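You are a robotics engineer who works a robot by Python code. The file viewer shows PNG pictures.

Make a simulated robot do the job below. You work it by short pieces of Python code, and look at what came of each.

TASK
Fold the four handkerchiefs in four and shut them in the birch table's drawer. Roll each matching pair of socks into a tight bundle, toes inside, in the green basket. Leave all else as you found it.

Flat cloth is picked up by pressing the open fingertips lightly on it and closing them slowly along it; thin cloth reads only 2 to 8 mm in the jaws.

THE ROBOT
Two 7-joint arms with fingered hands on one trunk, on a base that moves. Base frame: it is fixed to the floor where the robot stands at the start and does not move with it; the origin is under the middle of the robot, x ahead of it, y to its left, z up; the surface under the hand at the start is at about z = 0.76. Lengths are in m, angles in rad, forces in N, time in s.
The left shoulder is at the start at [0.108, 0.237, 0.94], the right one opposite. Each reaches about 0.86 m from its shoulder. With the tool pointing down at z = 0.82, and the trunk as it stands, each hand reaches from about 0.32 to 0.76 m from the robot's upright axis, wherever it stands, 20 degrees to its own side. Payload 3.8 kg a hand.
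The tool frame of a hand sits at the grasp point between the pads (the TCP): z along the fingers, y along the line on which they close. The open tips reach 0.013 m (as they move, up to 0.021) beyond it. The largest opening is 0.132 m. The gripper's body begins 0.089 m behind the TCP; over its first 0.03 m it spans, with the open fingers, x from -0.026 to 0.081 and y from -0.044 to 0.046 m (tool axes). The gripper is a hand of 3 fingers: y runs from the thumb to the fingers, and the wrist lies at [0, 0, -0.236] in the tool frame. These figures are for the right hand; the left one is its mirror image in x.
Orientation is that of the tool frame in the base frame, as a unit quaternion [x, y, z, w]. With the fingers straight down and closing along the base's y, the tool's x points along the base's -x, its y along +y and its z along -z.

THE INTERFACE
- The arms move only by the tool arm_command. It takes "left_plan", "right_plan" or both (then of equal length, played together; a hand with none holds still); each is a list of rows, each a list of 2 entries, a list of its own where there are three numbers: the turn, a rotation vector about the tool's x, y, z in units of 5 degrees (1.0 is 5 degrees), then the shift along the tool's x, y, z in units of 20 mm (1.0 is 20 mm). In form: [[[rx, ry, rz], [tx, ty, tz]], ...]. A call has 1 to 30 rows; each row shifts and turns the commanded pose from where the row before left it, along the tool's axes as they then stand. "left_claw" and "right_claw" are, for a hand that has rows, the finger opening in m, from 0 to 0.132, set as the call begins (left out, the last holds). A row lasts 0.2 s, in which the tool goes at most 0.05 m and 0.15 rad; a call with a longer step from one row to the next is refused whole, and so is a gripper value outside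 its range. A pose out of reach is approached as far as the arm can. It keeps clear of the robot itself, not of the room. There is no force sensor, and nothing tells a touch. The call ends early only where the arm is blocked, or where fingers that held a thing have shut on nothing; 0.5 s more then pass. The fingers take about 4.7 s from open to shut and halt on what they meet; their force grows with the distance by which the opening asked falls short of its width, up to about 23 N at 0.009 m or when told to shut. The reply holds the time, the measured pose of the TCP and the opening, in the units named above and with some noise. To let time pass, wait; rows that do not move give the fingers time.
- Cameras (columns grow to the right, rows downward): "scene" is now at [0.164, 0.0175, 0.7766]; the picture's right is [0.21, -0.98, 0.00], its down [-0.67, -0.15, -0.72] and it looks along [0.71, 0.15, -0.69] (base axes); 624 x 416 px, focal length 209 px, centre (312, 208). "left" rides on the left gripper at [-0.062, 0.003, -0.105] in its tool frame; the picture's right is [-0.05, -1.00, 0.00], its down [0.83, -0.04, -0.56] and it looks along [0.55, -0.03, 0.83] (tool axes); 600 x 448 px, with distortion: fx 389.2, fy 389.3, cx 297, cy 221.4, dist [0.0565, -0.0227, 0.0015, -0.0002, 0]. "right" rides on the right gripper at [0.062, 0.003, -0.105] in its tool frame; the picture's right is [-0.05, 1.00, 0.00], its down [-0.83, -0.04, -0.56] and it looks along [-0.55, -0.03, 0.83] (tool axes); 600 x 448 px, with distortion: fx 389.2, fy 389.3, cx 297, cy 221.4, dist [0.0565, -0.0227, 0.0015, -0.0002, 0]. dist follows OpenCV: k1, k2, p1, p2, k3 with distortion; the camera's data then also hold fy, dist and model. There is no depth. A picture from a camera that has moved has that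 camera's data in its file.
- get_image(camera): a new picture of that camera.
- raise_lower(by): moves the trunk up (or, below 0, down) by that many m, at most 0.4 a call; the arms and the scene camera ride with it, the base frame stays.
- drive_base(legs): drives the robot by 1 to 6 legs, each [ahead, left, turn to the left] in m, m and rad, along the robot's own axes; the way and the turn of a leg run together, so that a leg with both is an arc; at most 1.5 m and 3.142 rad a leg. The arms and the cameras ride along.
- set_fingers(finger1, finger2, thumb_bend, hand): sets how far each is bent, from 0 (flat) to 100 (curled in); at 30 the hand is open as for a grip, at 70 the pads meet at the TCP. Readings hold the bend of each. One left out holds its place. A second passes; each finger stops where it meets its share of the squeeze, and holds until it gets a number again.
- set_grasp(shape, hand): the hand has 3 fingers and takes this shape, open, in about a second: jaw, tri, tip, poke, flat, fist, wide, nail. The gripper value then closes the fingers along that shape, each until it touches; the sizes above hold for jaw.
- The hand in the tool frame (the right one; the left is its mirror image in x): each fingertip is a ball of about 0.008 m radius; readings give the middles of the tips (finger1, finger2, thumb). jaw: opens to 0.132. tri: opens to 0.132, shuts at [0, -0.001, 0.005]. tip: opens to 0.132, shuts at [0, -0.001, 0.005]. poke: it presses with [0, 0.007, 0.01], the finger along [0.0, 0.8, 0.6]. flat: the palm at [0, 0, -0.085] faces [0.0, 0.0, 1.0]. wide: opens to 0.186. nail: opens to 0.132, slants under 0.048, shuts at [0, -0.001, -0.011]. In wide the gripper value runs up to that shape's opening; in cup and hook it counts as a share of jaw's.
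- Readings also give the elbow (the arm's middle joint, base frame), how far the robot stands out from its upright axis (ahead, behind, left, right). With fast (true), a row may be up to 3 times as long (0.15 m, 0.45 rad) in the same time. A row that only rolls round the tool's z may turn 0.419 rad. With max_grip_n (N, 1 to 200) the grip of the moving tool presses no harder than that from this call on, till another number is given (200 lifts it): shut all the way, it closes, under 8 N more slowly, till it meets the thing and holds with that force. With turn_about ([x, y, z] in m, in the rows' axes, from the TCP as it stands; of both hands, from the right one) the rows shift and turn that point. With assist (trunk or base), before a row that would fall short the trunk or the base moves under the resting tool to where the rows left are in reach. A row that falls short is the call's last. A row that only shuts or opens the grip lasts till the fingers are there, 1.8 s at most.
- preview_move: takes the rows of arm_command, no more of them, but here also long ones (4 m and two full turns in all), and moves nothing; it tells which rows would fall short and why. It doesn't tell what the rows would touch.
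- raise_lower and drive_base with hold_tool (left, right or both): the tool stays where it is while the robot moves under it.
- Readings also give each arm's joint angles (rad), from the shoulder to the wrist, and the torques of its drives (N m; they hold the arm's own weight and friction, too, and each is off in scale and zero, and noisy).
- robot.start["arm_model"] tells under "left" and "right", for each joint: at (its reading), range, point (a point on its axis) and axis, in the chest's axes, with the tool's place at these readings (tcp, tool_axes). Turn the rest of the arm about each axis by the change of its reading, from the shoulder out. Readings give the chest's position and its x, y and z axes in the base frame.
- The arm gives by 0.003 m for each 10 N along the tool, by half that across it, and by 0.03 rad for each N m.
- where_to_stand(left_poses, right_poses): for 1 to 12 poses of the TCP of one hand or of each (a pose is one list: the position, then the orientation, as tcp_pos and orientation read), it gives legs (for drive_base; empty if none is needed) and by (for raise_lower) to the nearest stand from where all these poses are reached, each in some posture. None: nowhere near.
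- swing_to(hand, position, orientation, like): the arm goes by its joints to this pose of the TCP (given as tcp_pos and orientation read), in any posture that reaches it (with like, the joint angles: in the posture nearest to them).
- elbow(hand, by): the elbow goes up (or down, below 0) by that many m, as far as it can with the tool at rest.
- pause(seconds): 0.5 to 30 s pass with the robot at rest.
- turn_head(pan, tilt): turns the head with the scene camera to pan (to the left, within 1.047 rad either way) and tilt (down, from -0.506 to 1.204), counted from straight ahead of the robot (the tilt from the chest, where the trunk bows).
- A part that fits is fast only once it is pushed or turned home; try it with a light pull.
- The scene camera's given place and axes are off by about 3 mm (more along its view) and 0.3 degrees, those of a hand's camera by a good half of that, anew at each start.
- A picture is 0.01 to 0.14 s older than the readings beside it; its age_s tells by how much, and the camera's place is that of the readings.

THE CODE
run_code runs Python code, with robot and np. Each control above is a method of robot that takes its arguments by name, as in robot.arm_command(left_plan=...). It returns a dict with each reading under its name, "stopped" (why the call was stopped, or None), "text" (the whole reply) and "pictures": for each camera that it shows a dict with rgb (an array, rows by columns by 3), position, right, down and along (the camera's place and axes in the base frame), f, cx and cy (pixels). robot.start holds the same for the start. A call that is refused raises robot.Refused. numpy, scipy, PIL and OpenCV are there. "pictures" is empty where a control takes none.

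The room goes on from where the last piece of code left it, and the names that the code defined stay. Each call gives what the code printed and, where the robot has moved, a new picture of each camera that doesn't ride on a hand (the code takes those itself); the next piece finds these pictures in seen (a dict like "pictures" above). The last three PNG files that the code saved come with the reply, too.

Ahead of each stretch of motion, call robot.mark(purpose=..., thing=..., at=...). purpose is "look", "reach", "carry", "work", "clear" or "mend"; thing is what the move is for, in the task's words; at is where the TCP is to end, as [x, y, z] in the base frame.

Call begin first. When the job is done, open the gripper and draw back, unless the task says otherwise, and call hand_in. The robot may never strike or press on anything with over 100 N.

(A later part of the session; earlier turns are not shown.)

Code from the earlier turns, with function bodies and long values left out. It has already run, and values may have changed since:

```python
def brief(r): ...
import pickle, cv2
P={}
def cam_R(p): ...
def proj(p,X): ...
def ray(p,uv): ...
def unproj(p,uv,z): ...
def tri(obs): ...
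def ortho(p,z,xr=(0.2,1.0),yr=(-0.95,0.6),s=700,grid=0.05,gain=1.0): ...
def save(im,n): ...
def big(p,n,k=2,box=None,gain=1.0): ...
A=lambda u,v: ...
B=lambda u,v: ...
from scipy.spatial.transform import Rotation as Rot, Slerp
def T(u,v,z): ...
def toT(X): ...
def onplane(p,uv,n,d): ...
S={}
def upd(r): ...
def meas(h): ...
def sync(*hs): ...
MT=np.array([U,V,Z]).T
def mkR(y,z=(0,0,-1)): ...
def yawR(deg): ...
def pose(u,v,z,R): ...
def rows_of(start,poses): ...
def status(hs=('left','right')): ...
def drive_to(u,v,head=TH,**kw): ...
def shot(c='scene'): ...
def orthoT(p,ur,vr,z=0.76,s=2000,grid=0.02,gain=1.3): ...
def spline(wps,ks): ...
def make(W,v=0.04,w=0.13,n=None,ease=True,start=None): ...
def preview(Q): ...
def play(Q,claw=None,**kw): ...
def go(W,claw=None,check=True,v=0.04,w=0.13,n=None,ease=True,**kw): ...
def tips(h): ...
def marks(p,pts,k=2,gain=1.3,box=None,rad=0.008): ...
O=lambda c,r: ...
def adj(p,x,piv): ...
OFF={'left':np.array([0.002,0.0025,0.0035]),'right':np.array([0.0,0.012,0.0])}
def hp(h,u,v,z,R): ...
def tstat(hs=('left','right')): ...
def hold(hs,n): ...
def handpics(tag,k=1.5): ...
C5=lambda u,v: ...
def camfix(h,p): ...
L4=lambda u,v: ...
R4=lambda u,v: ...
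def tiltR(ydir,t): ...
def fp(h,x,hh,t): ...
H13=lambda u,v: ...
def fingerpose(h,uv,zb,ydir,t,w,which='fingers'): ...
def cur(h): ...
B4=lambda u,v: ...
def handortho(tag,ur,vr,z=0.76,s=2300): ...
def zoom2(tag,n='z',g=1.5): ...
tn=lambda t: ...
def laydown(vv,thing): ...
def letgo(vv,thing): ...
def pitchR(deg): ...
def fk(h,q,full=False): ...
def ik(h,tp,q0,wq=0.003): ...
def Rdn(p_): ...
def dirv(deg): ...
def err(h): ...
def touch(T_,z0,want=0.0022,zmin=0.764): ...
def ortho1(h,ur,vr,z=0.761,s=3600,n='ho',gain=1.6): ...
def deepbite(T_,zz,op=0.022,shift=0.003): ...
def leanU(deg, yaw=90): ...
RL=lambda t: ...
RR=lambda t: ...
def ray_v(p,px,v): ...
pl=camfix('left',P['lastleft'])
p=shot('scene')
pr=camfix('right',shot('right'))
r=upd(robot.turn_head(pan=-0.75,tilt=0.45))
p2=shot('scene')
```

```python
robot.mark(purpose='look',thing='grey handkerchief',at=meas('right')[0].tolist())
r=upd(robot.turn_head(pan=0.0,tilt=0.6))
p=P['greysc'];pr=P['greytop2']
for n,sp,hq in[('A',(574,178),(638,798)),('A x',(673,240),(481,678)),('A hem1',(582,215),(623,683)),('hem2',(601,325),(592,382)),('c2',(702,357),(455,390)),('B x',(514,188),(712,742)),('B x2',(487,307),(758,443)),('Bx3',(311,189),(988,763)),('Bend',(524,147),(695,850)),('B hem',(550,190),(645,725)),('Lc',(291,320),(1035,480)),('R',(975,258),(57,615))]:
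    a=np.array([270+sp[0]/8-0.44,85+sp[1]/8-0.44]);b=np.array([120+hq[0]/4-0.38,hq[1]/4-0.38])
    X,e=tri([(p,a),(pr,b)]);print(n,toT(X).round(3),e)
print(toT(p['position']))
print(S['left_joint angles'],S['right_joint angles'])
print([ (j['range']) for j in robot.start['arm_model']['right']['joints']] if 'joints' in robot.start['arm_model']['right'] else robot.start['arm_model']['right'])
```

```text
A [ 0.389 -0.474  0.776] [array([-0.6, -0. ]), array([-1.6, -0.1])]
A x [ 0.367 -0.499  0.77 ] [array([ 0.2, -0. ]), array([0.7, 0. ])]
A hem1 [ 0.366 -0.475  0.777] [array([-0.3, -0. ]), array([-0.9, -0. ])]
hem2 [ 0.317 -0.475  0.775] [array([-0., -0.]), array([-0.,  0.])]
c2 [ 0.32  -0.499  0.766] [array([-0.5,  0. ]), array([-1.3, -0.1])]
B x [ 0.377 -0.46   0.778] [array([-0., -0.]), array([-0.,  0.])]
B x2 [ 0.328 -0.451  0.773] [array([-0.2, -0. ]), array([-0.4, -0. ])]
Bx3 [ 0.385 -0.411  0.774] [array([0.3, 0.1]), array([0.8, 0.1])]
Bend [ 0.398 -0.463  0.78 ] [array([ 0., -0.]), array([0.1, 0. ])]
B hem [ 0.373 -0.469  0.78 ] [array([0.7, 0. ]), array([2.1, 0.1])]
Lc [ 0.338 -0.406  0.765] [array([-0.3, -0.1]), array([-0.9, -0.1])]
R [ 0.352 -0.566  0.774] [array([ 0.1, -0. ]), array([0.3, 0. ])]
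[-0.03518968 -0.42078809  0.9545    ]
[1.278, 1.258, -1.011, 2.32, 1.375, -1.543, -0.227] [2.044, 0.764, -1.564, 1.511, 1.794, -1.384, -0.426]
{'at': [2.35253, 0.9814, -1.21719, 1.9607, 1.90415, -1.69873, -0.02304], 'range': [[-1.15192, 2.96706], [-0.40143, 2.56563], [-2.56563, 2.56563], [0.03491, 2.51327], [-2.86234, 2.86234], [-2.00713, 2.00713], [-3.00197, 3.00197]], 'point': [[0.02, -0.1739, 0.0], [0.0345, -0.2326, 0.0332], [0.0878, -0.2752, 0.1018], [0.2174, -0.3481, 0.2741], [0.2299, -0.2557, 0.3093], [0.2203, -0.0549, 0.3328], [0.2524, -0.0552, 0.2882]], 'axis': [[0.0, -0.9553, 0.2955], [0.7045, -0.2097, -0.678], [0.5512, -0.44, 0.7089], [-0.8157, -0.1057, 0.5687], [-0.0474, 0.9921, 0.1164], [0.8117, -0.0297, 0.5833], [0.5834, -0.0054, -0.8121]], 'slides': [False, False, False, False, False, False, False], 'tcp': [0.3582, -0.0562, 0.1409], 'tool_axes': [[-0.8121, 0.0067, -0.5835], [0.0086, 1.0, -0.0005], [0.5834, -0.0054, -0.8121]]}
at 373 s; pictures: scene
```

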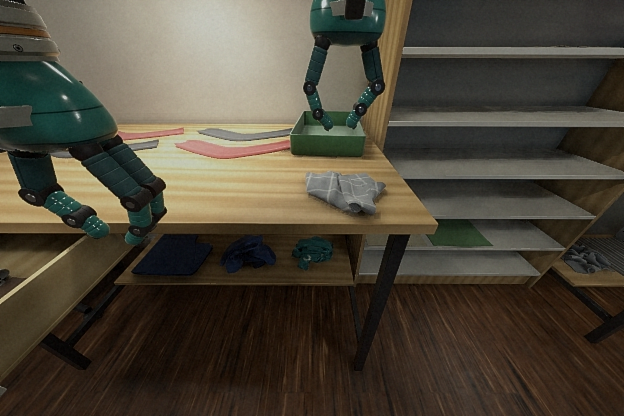

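```python
def byfinger(h,u,v,z,R,op):
    """pose that puts the middle of the two fingertips' centres at (u,v,z) true"""
    d=toT(R.apply([0,op/2+0.008,0.005]));return hp(h,u-d[0],v-d[1],z-d[2],R)
Rs1=RR(28)
robot.mark(purpose='mend',thing='grey handkerchief',at=byfinger('right',0.362,-0.462,0.775,Rs1,0.02)[0].tolist())
W={'right':[byfinger('right',0.345,-0.452,0.85,RR(16),0.02),byfinger('right',0.362,-0.458,0.81,Rs1,0.02),byfinger('right',0.362,-0.460,0.795,Rs1,0.02)],
   'left':[hp('left',0.19,-0.19,0.85,RL(0)),hp('left',0.25,-0.17,0.87,RL(0)),hp('left',0.28,-0.16,0.875,RL(0))]}
r=go(W,v=0.03,w=0.1,claw={'left':0.02})
tstat(['right']);print(toT(tips('right'))+OFF['right'])
pr=camfix('right',shot('right'));big(pr,'g',2.5,None,1.6)
p=shot('scene');big(p,'sc',8,(270,130,440,230),1.4)
```

```text
right true uvz [ 0.3618 -0.4734  0.8079] err [-0.2  0.2  0. ] rot err [-0.2  0.1 -0. ] open 0.0204 tips [[12.1, 18.1, 5.4], [-12.0, 17.9, 5.4], [0.2, -18.3, 4.3]] tq [17.14, 4.66, 4.15, -1.29, -0.23, -0.35, 0.05]
[[ 0.34968216 -0.45987692  0.7947159 ]
 [ 0.37378217 -0.46007166  0.79475184]
 [ 0.36160135 -0.49157869  0.8126243 ]]
at 375 s; pictures: scene, g.png, sc.png
```

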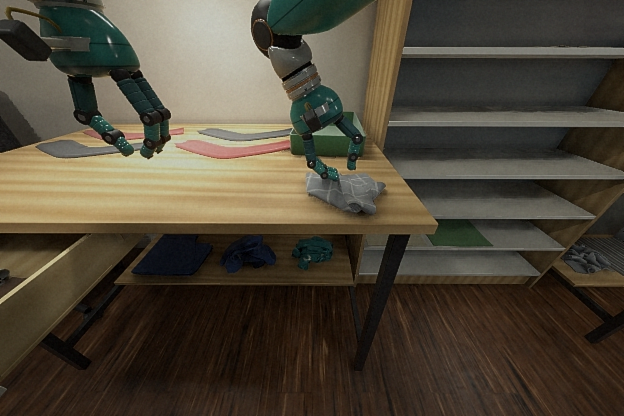

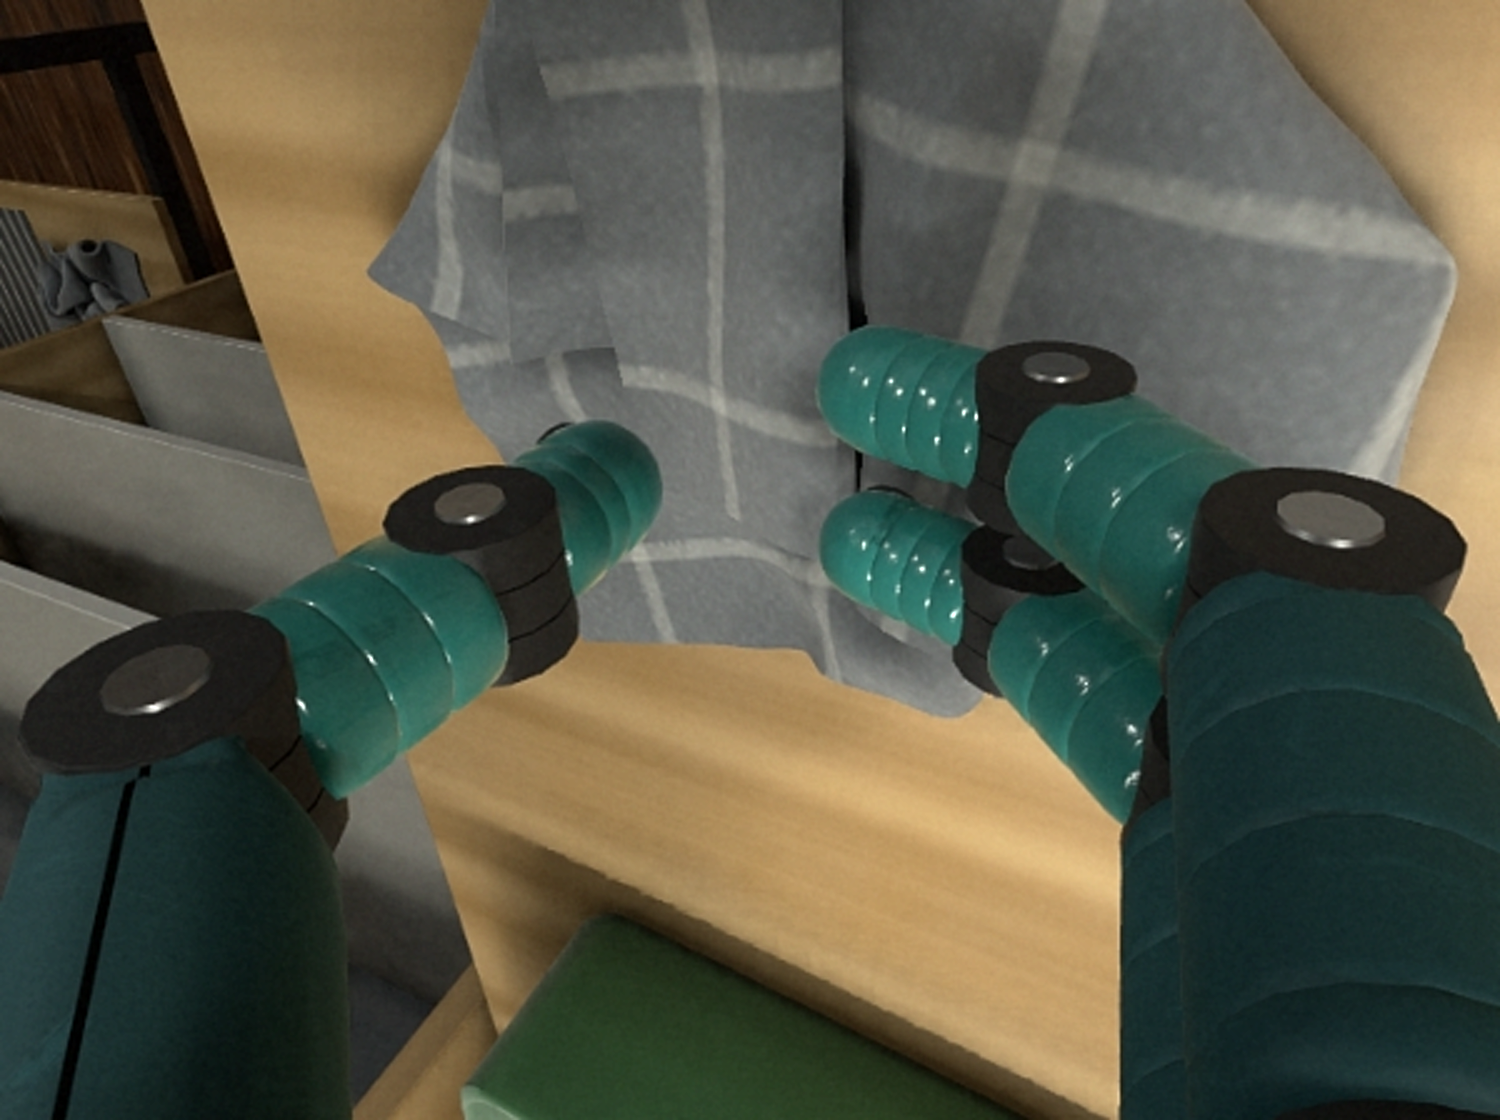

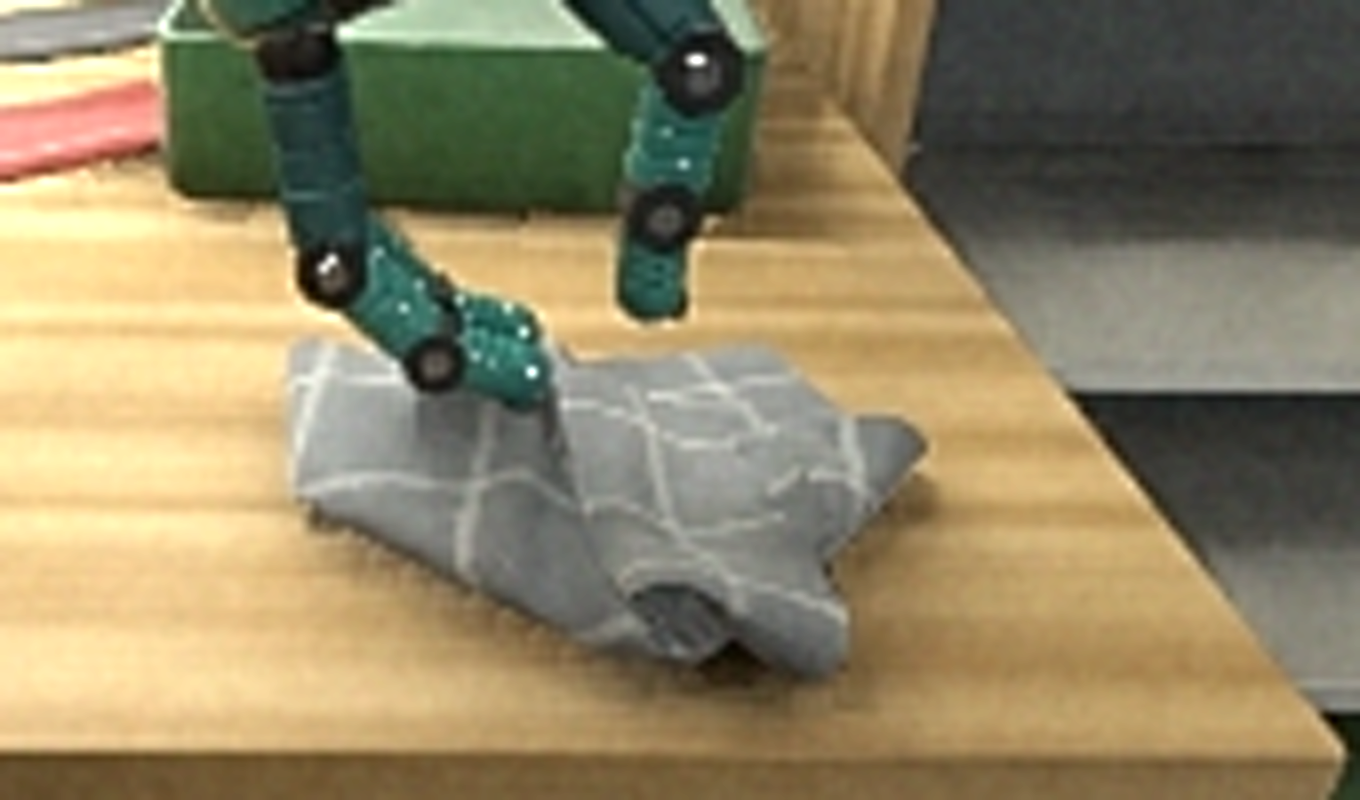

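```python
go({'right':[byfinger('right',0.362,-0.462,0.773,Rs1,0.02)]},n=3,check=False)
tstat(['right']);print(toT(tips('right'))+OFF['right'])
pr=camfix('right',shot('right'));big(pr,'g',2.5,None,1.8)
p=shot('scene');big(p,'sc',8,(270,130,440,230),1.4)
```

```text
right true uvz [ 0.3621 -0.4748  0.7859] err [0.1 0.7 0. ] rot err [-0.1  0.1 -0. ] open 0.0204 tips [[12.1, 18.1, 5.4], [-12.0, 17.9, 5.4], [0.2, -18.3, 4.3]] tq [16.22, 4.3, 3.98, -1.56, -0.29, -0.2, 0.04]
[[ 0.35002862 -0.4613662   0.77268785]
 [ 0.37412864 -0.46155985  0.77272801]
 [ 0.36194628 -0.49303275  0.79065947]]
at 376 s; pictures: scene, g.png, sc.png
```

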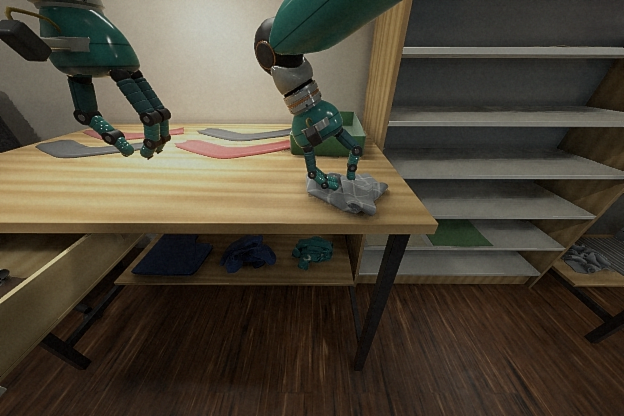

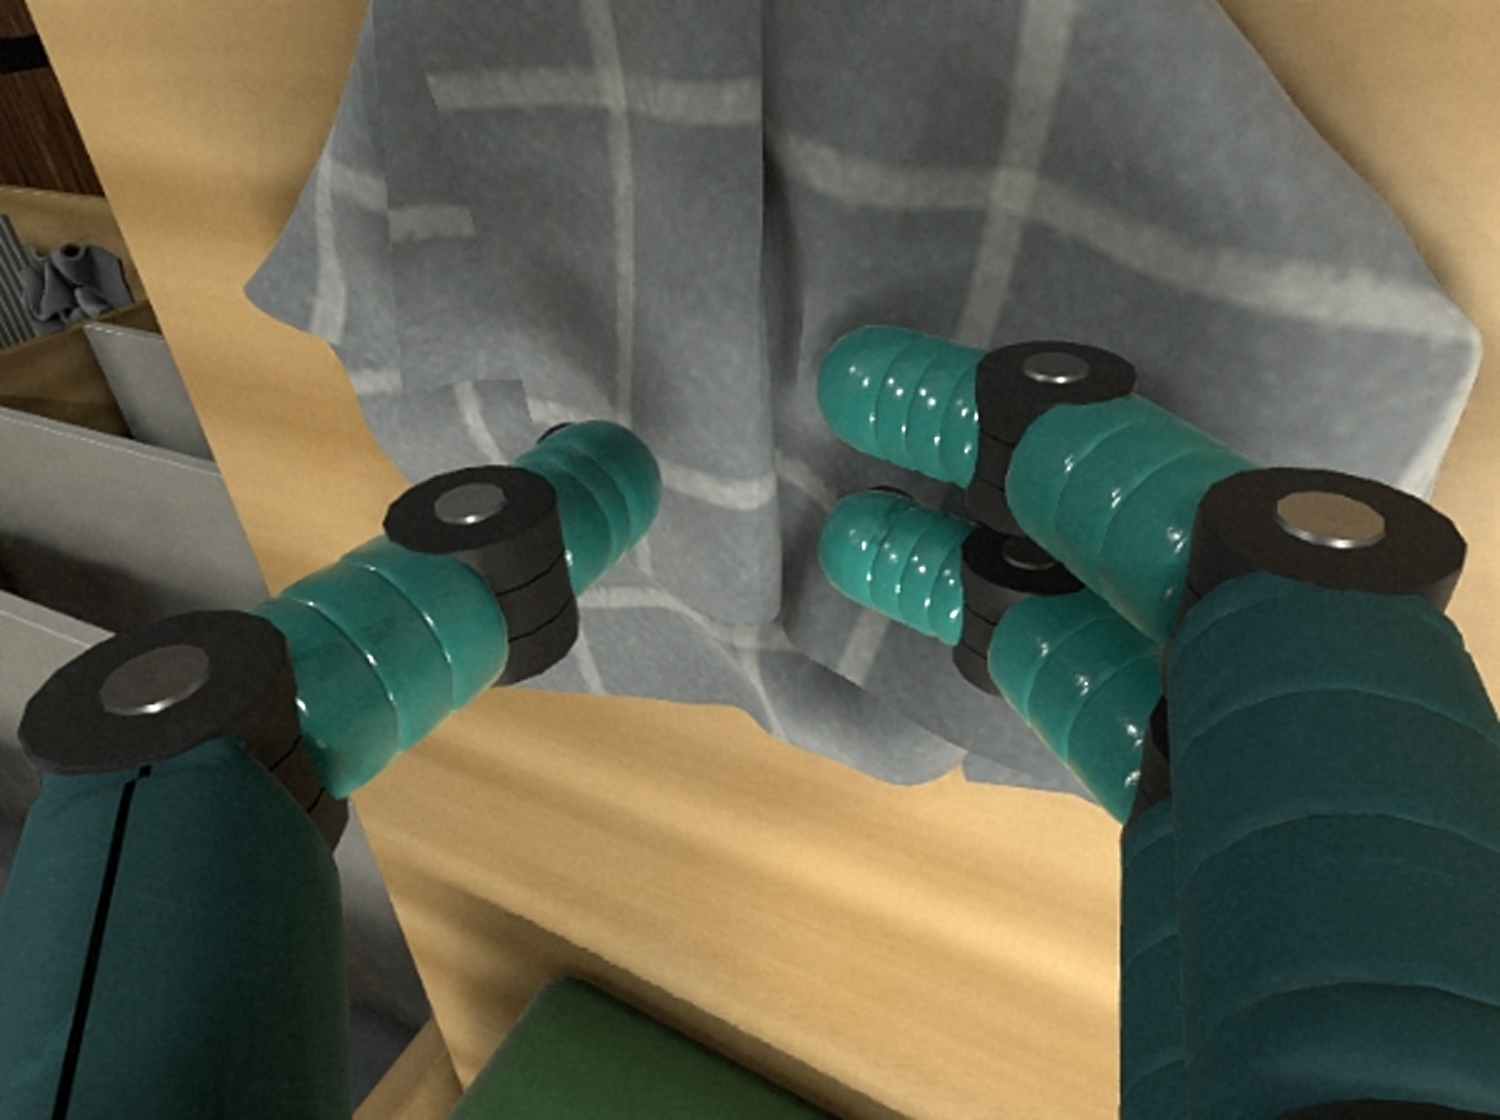

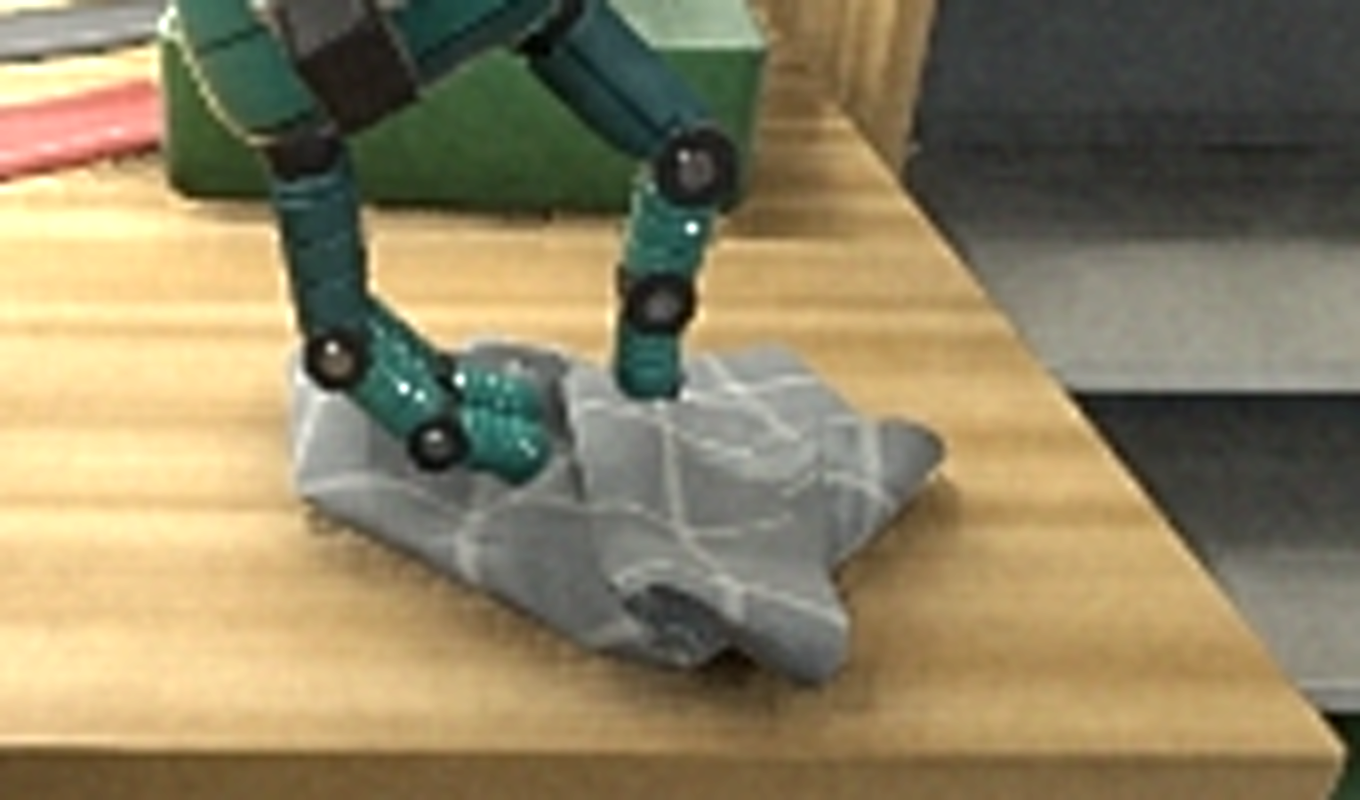

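```python
def avgshot(c,n=6):
    ps=[shot(c) for _ in range(n)];q=dict(ps[0]);q['rgb']=np.mean([x['rgb'].astype(float) for x in ps],0);return q
def enh(p,n,k,box,lo=None,hi=None,rot=False):
    im=p['rgb'][box[1]:box[3],box[0]:box[2]].astype(np.float32)
    im=cv2.resize(im,None,fx=k,fy=k,interpolation=cv2.INTER_CUBIC)
    lo=np.percentile(im,2) if lo is None else lo;hi=np.percentile(im,85) if hi is None else hi
    im=np.clip((im-lo)/(hi-lo)*255,0,255).astype(np.uint8)
    if rot: im=im[::-1,::-1]
    save(np.ascontiguousarray(im),n)
q=avgshot('right');enh(q,'g1',4,(80,0,480,330),30,120)
enh(P['greytop2'],'g2',5,(120,0,400,250),30,125)
q2=avgshot('scene');enh(q2,'g3',14,(298,160,398,222),30,170)
```

```text
at 376 s; pictures: g1.png, g2.png, g3.png
```

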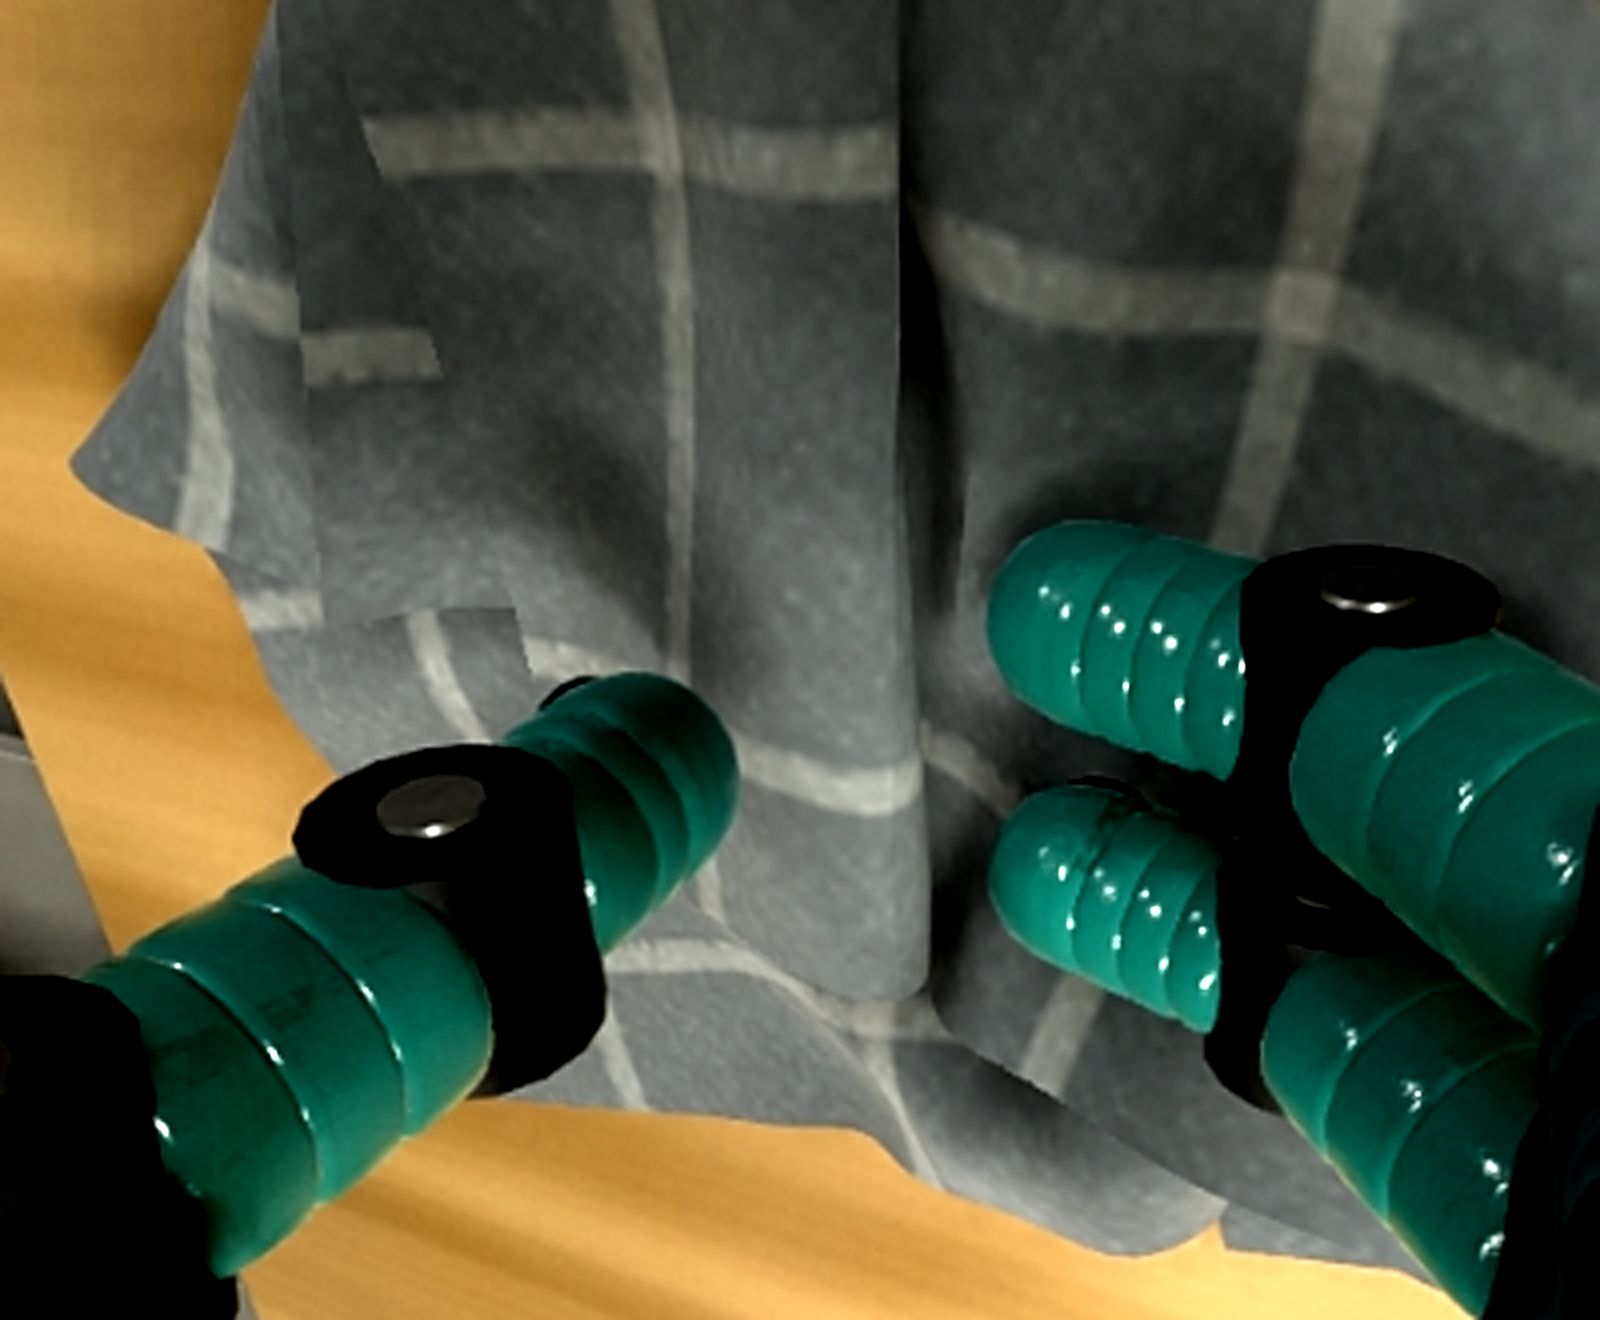

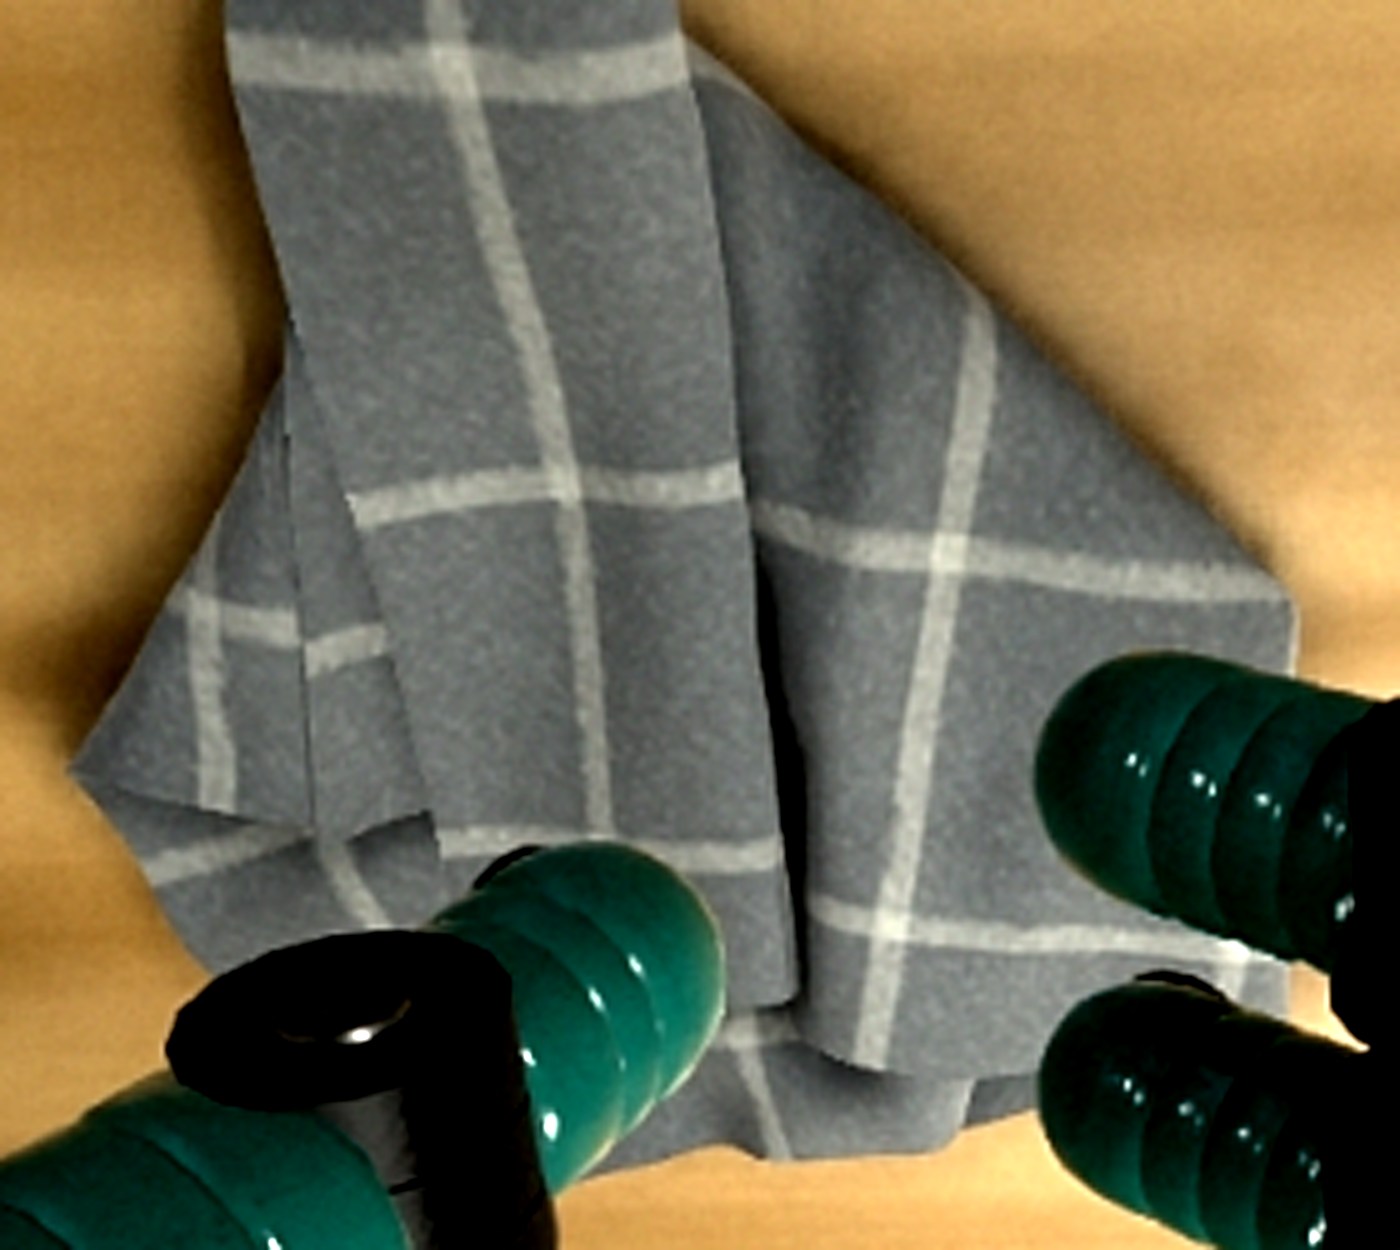

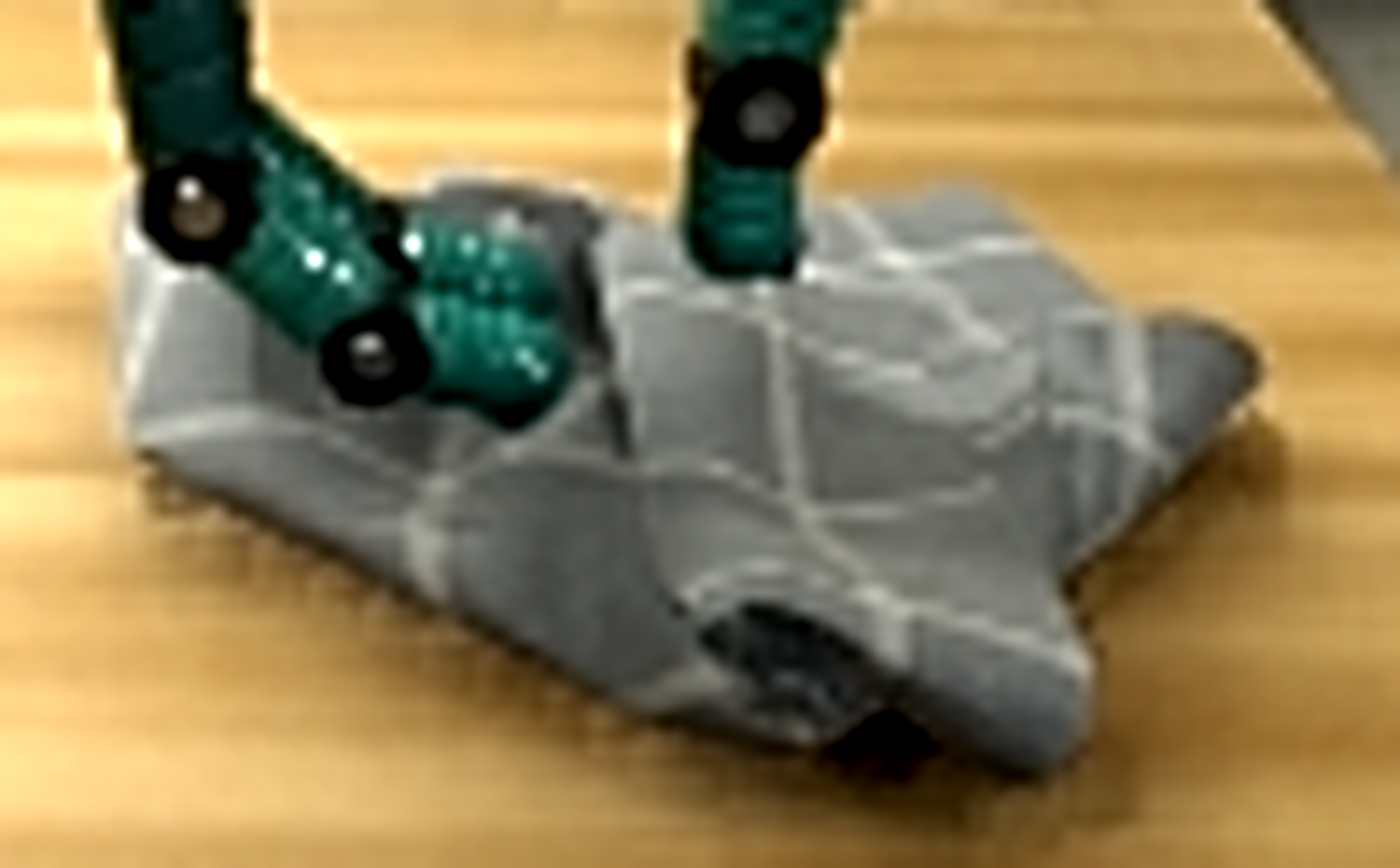

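```python
robot.mark(purpose='mend',thing='grey handkerchief',at=byfinger('right',0.364,-0.472,0.772,RR(3),0.002)[0].tolist())
go({'right':[byfinger('right',0.364,-0.465,0.7725,RR(3),0.024)]},n=5,claw={'right':0.024},check=False)
a=shot('right');tstat(['right'])
go({'right':[byfinger('right',0.364,-0.472,0.7725,RR(3),0.002)]},n=5,claw={'right':0.002},ease=False,check=False)
b=shot('right');tstat(['right'])
save(np.clip(cv2.resize(np.hstack([a['rgb'],b['rgb']]),None,fx=1.3,fy=1.3,interpolation=cv2.INTER_CUBIC)*1.8,0,255).astype(np.uint8),'bite')
p=shot('scene');big(p,'sc',8,(270,130,440,230),1.4)
```

```text
right true uvz [ 0.364  -0.4844  0.7786] err [0.  0.3 0.1] rot err [-0.  -0.1 -0. ] open 0.024 tips [[11.8, 19.7, 5.6], [-12.4, 20.1, 5.0], [0.3, -20.9, 4.0]] tq [16.75, 4.14, 5.13, -0.28, -0.13, -0.12, 0.07]
right true uvz [ 0.3639 -0.4807  0.7777] err [-0.1 -0.  -0.3] rot err [ 0.1 -0.1 -0. ] open 0.0 tips [[12.7, 2.9, 5.7], [-12.1, 5.1, 5.9], [1.0, -5.0, 4.7]] tq [15.38, 3.91, 4.98, -0.8, 0.0, -0.03, 0.08]
at 381 s; pictures: scene, bite.png, sc.png
```

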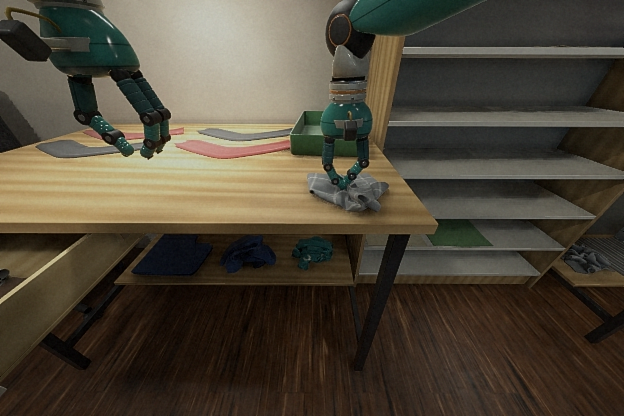

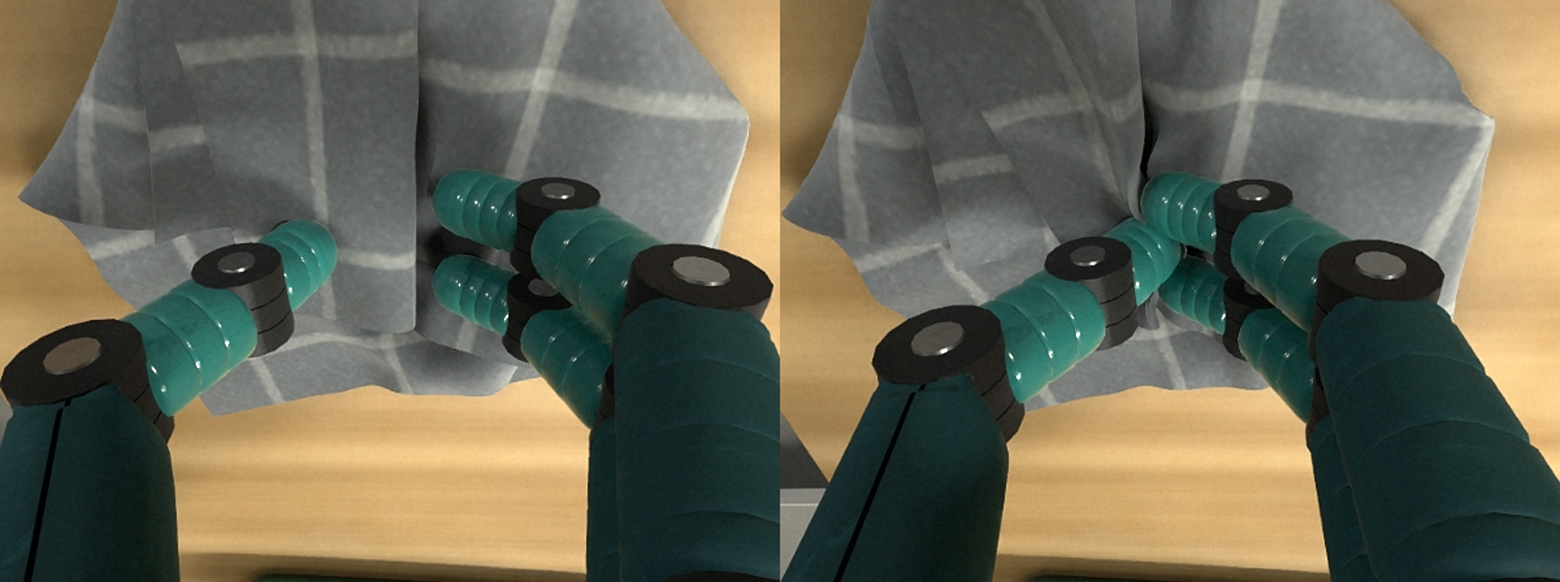

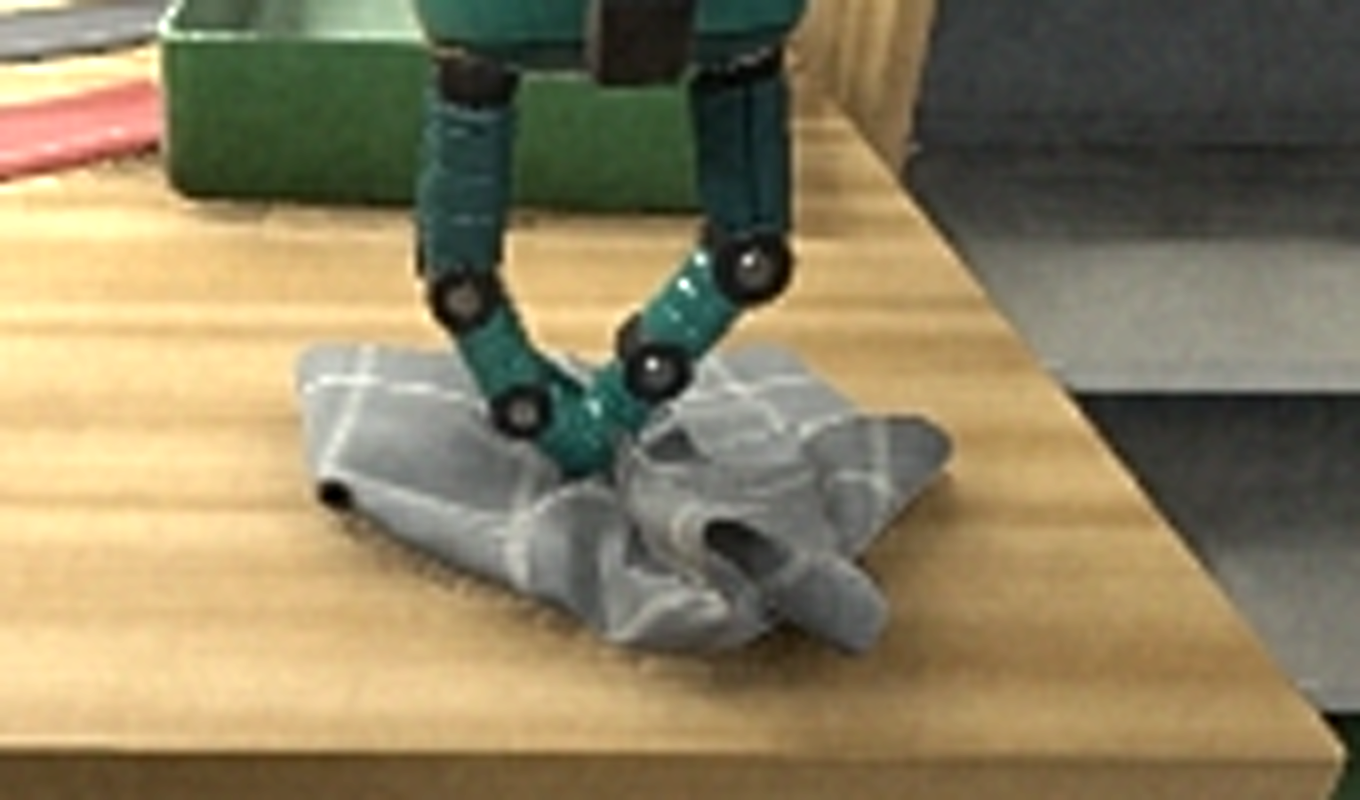

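```python
go({'right':[byfinger('right',0.362,-0.468,0.83,RR(3),0.002)]},v=0.014)
tstat(['right'])
pr=camfix('right',shot('right'));big(pr,'g',2.5,None,1.8)
p=shot('scene');big(p,'sc',8,(270,120,440,230),1.4)
```

```text
right true uvz [ 0.3621 -0.4761  0.8354] err [ 0.1  0.7 -0.1] rot err [-0.  -0.1 -0. ] open 0.0 tips [[12.7, 2.9, 5.7], [-13.1, 4.4, 6.3], [1.0, -5.0, 4.7]] tq [16.51, 4.71, 6.25, -0.88, 0.0, -0.12, 0.0]
at 384 s; pictures: scene, g.png, sc.png
```

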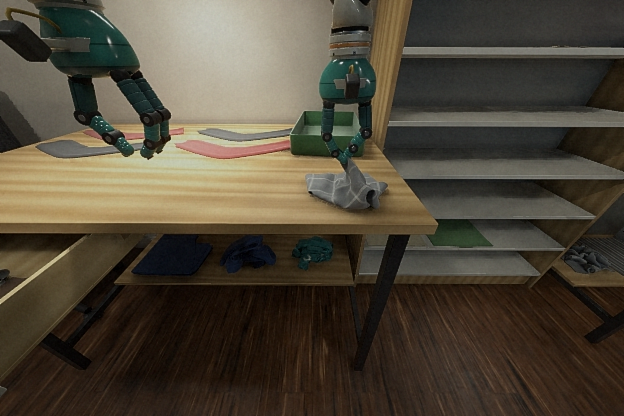

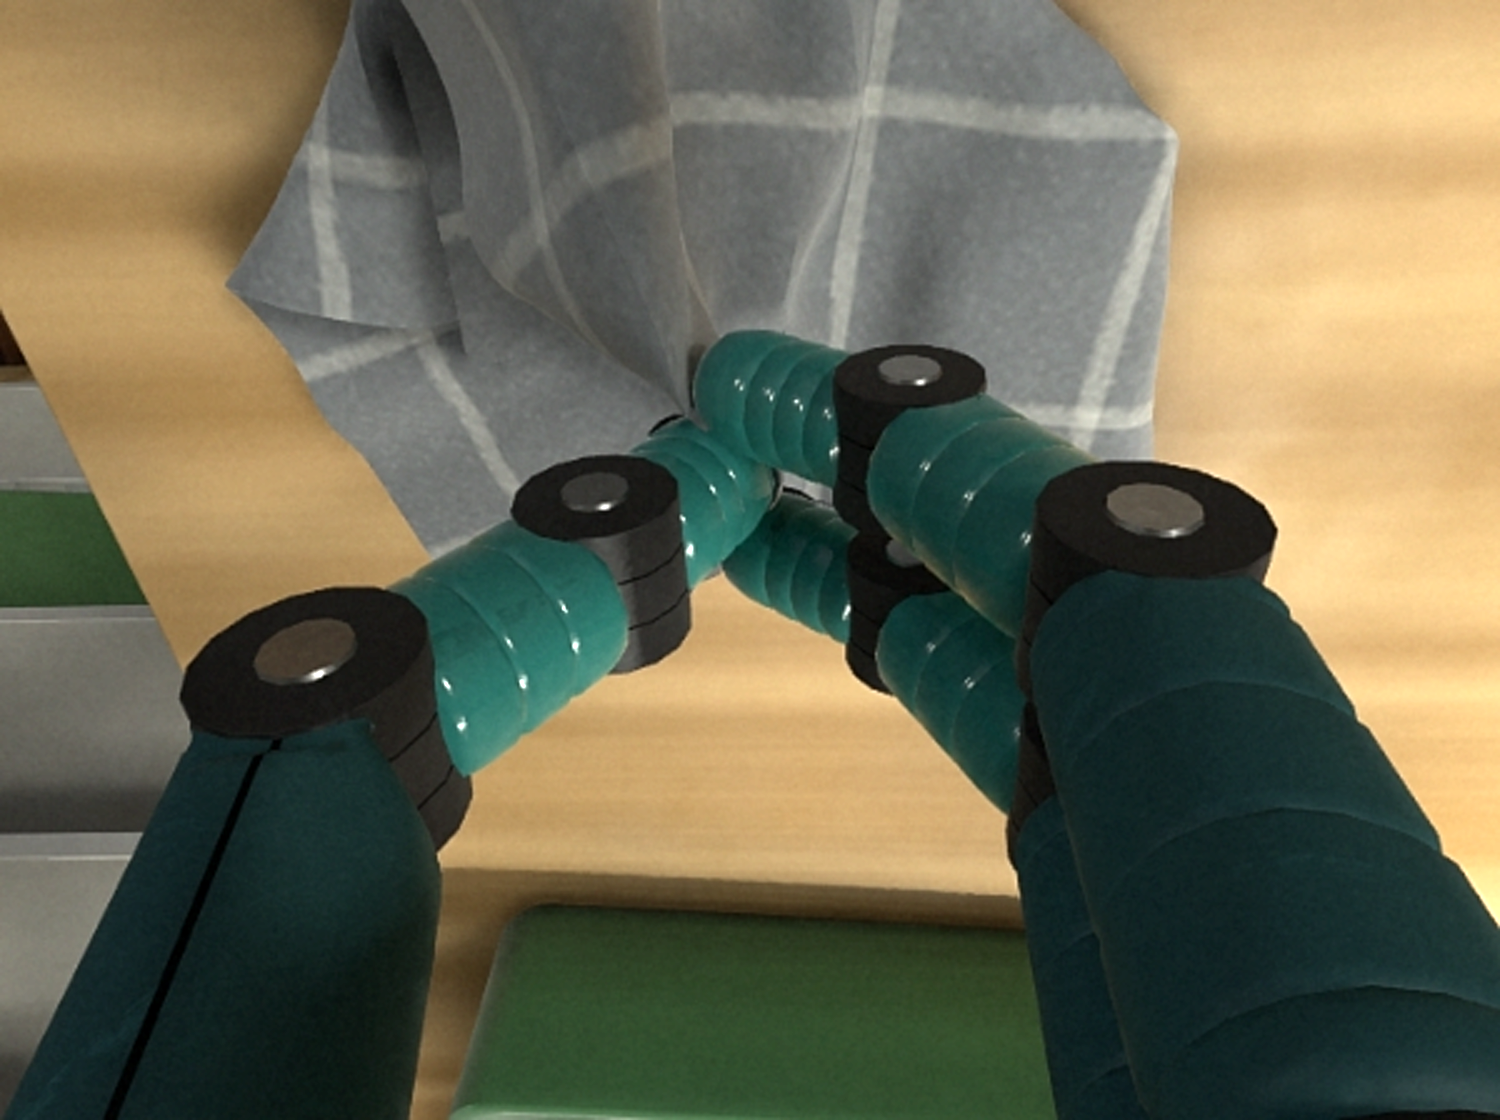

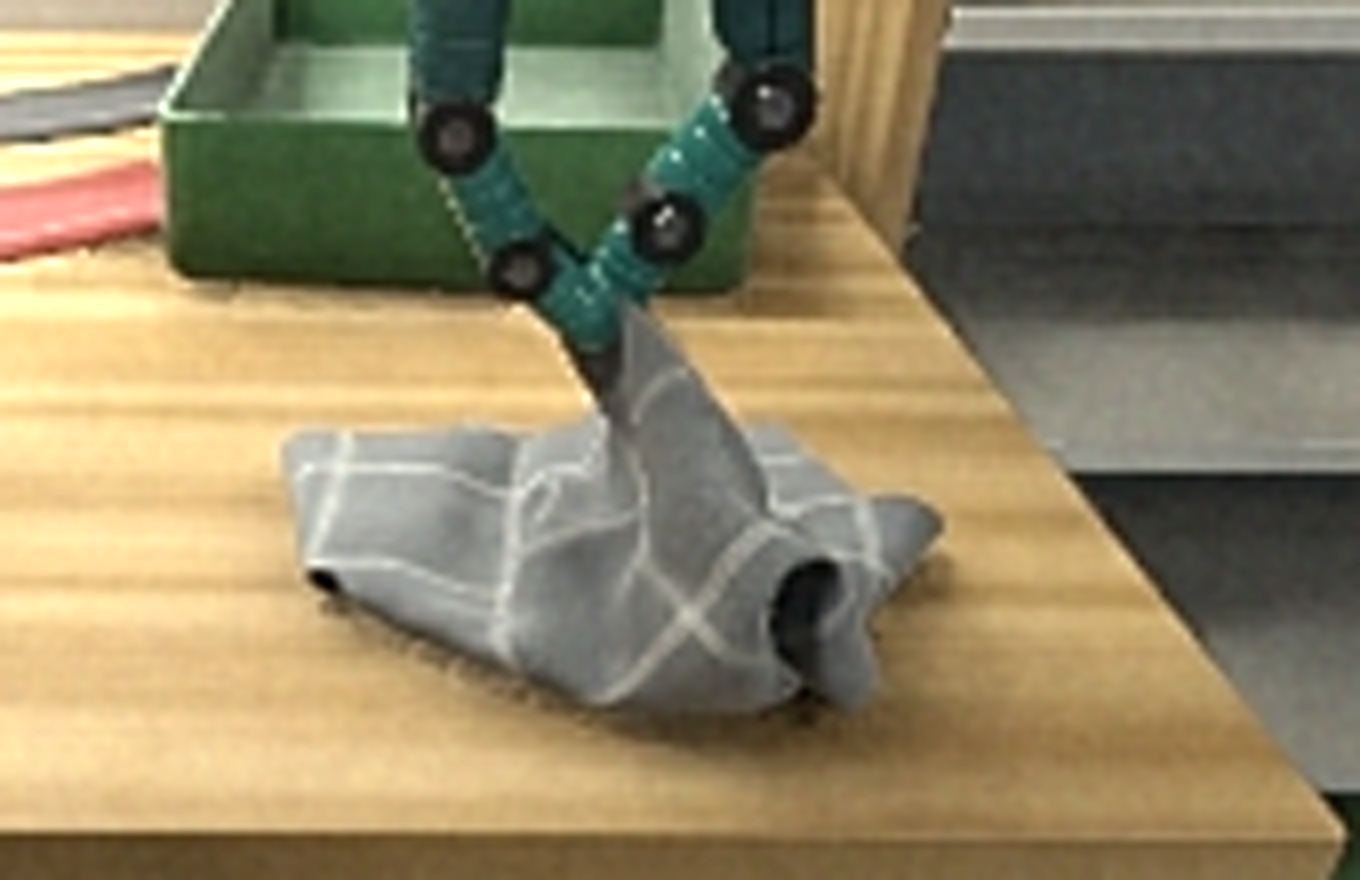

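```python
def lean(yaw,fwd=0,side=0):
    """closing dir yaw; fingertips point forward by fwd deg and to the left by side deg"""
    R0=yawR(yaw);A=Rot.from_rotvec(MT@np.array([0,-np.radians(fwd),0]));B=Rot.from_rotvec(MT@np.array([np.radians(side),0,0]))
    return B*A*R0
print(toT(lean(0,30,0).apply([0,0,1])),toT(lean(0,0,30).apply([0,0,1])))
for yaw,f,s in[(0,0,0),(0,20,0),(0,20,25),(20,25,20),(45,30,10),(0,35,20)]:
    Q=make({'right':[hp('right',0.36,-0.47,0.95,lean((90+yaw)/2,f/2,s/2)),hp('right',0.36,-0.46,1.10,lean(yaw,f,s))]},v=0.05)
    print(yaw,f,s,preview(Q).split('\n')[0])
print(S['chest position'],S['left_joint angles'],S['right_joint angles'])
```

```text
[ 5.00000000e-01 -7.49603143e-17 -8.66025404e-01] [ 6.28759044e-17  5.00000000e-01 -8.66025404e-01]
0 0 0 every row is in reach
0 20 0 every row is in reach
0 20 25 every row is in reach
20 25 20 every row is in reach
45 30 10 every row is in reach
0 35 20 every row is in reach
[-0.2563, -0.385, 1.1223] [1.41, 1.216, -0.949, 1.82, 1.501, -1.609, -0.667] [1.929, 0.648, -1.618, 1.248, 1.716, -1.337, -0.574]
at 387 s; pictures: scene
```

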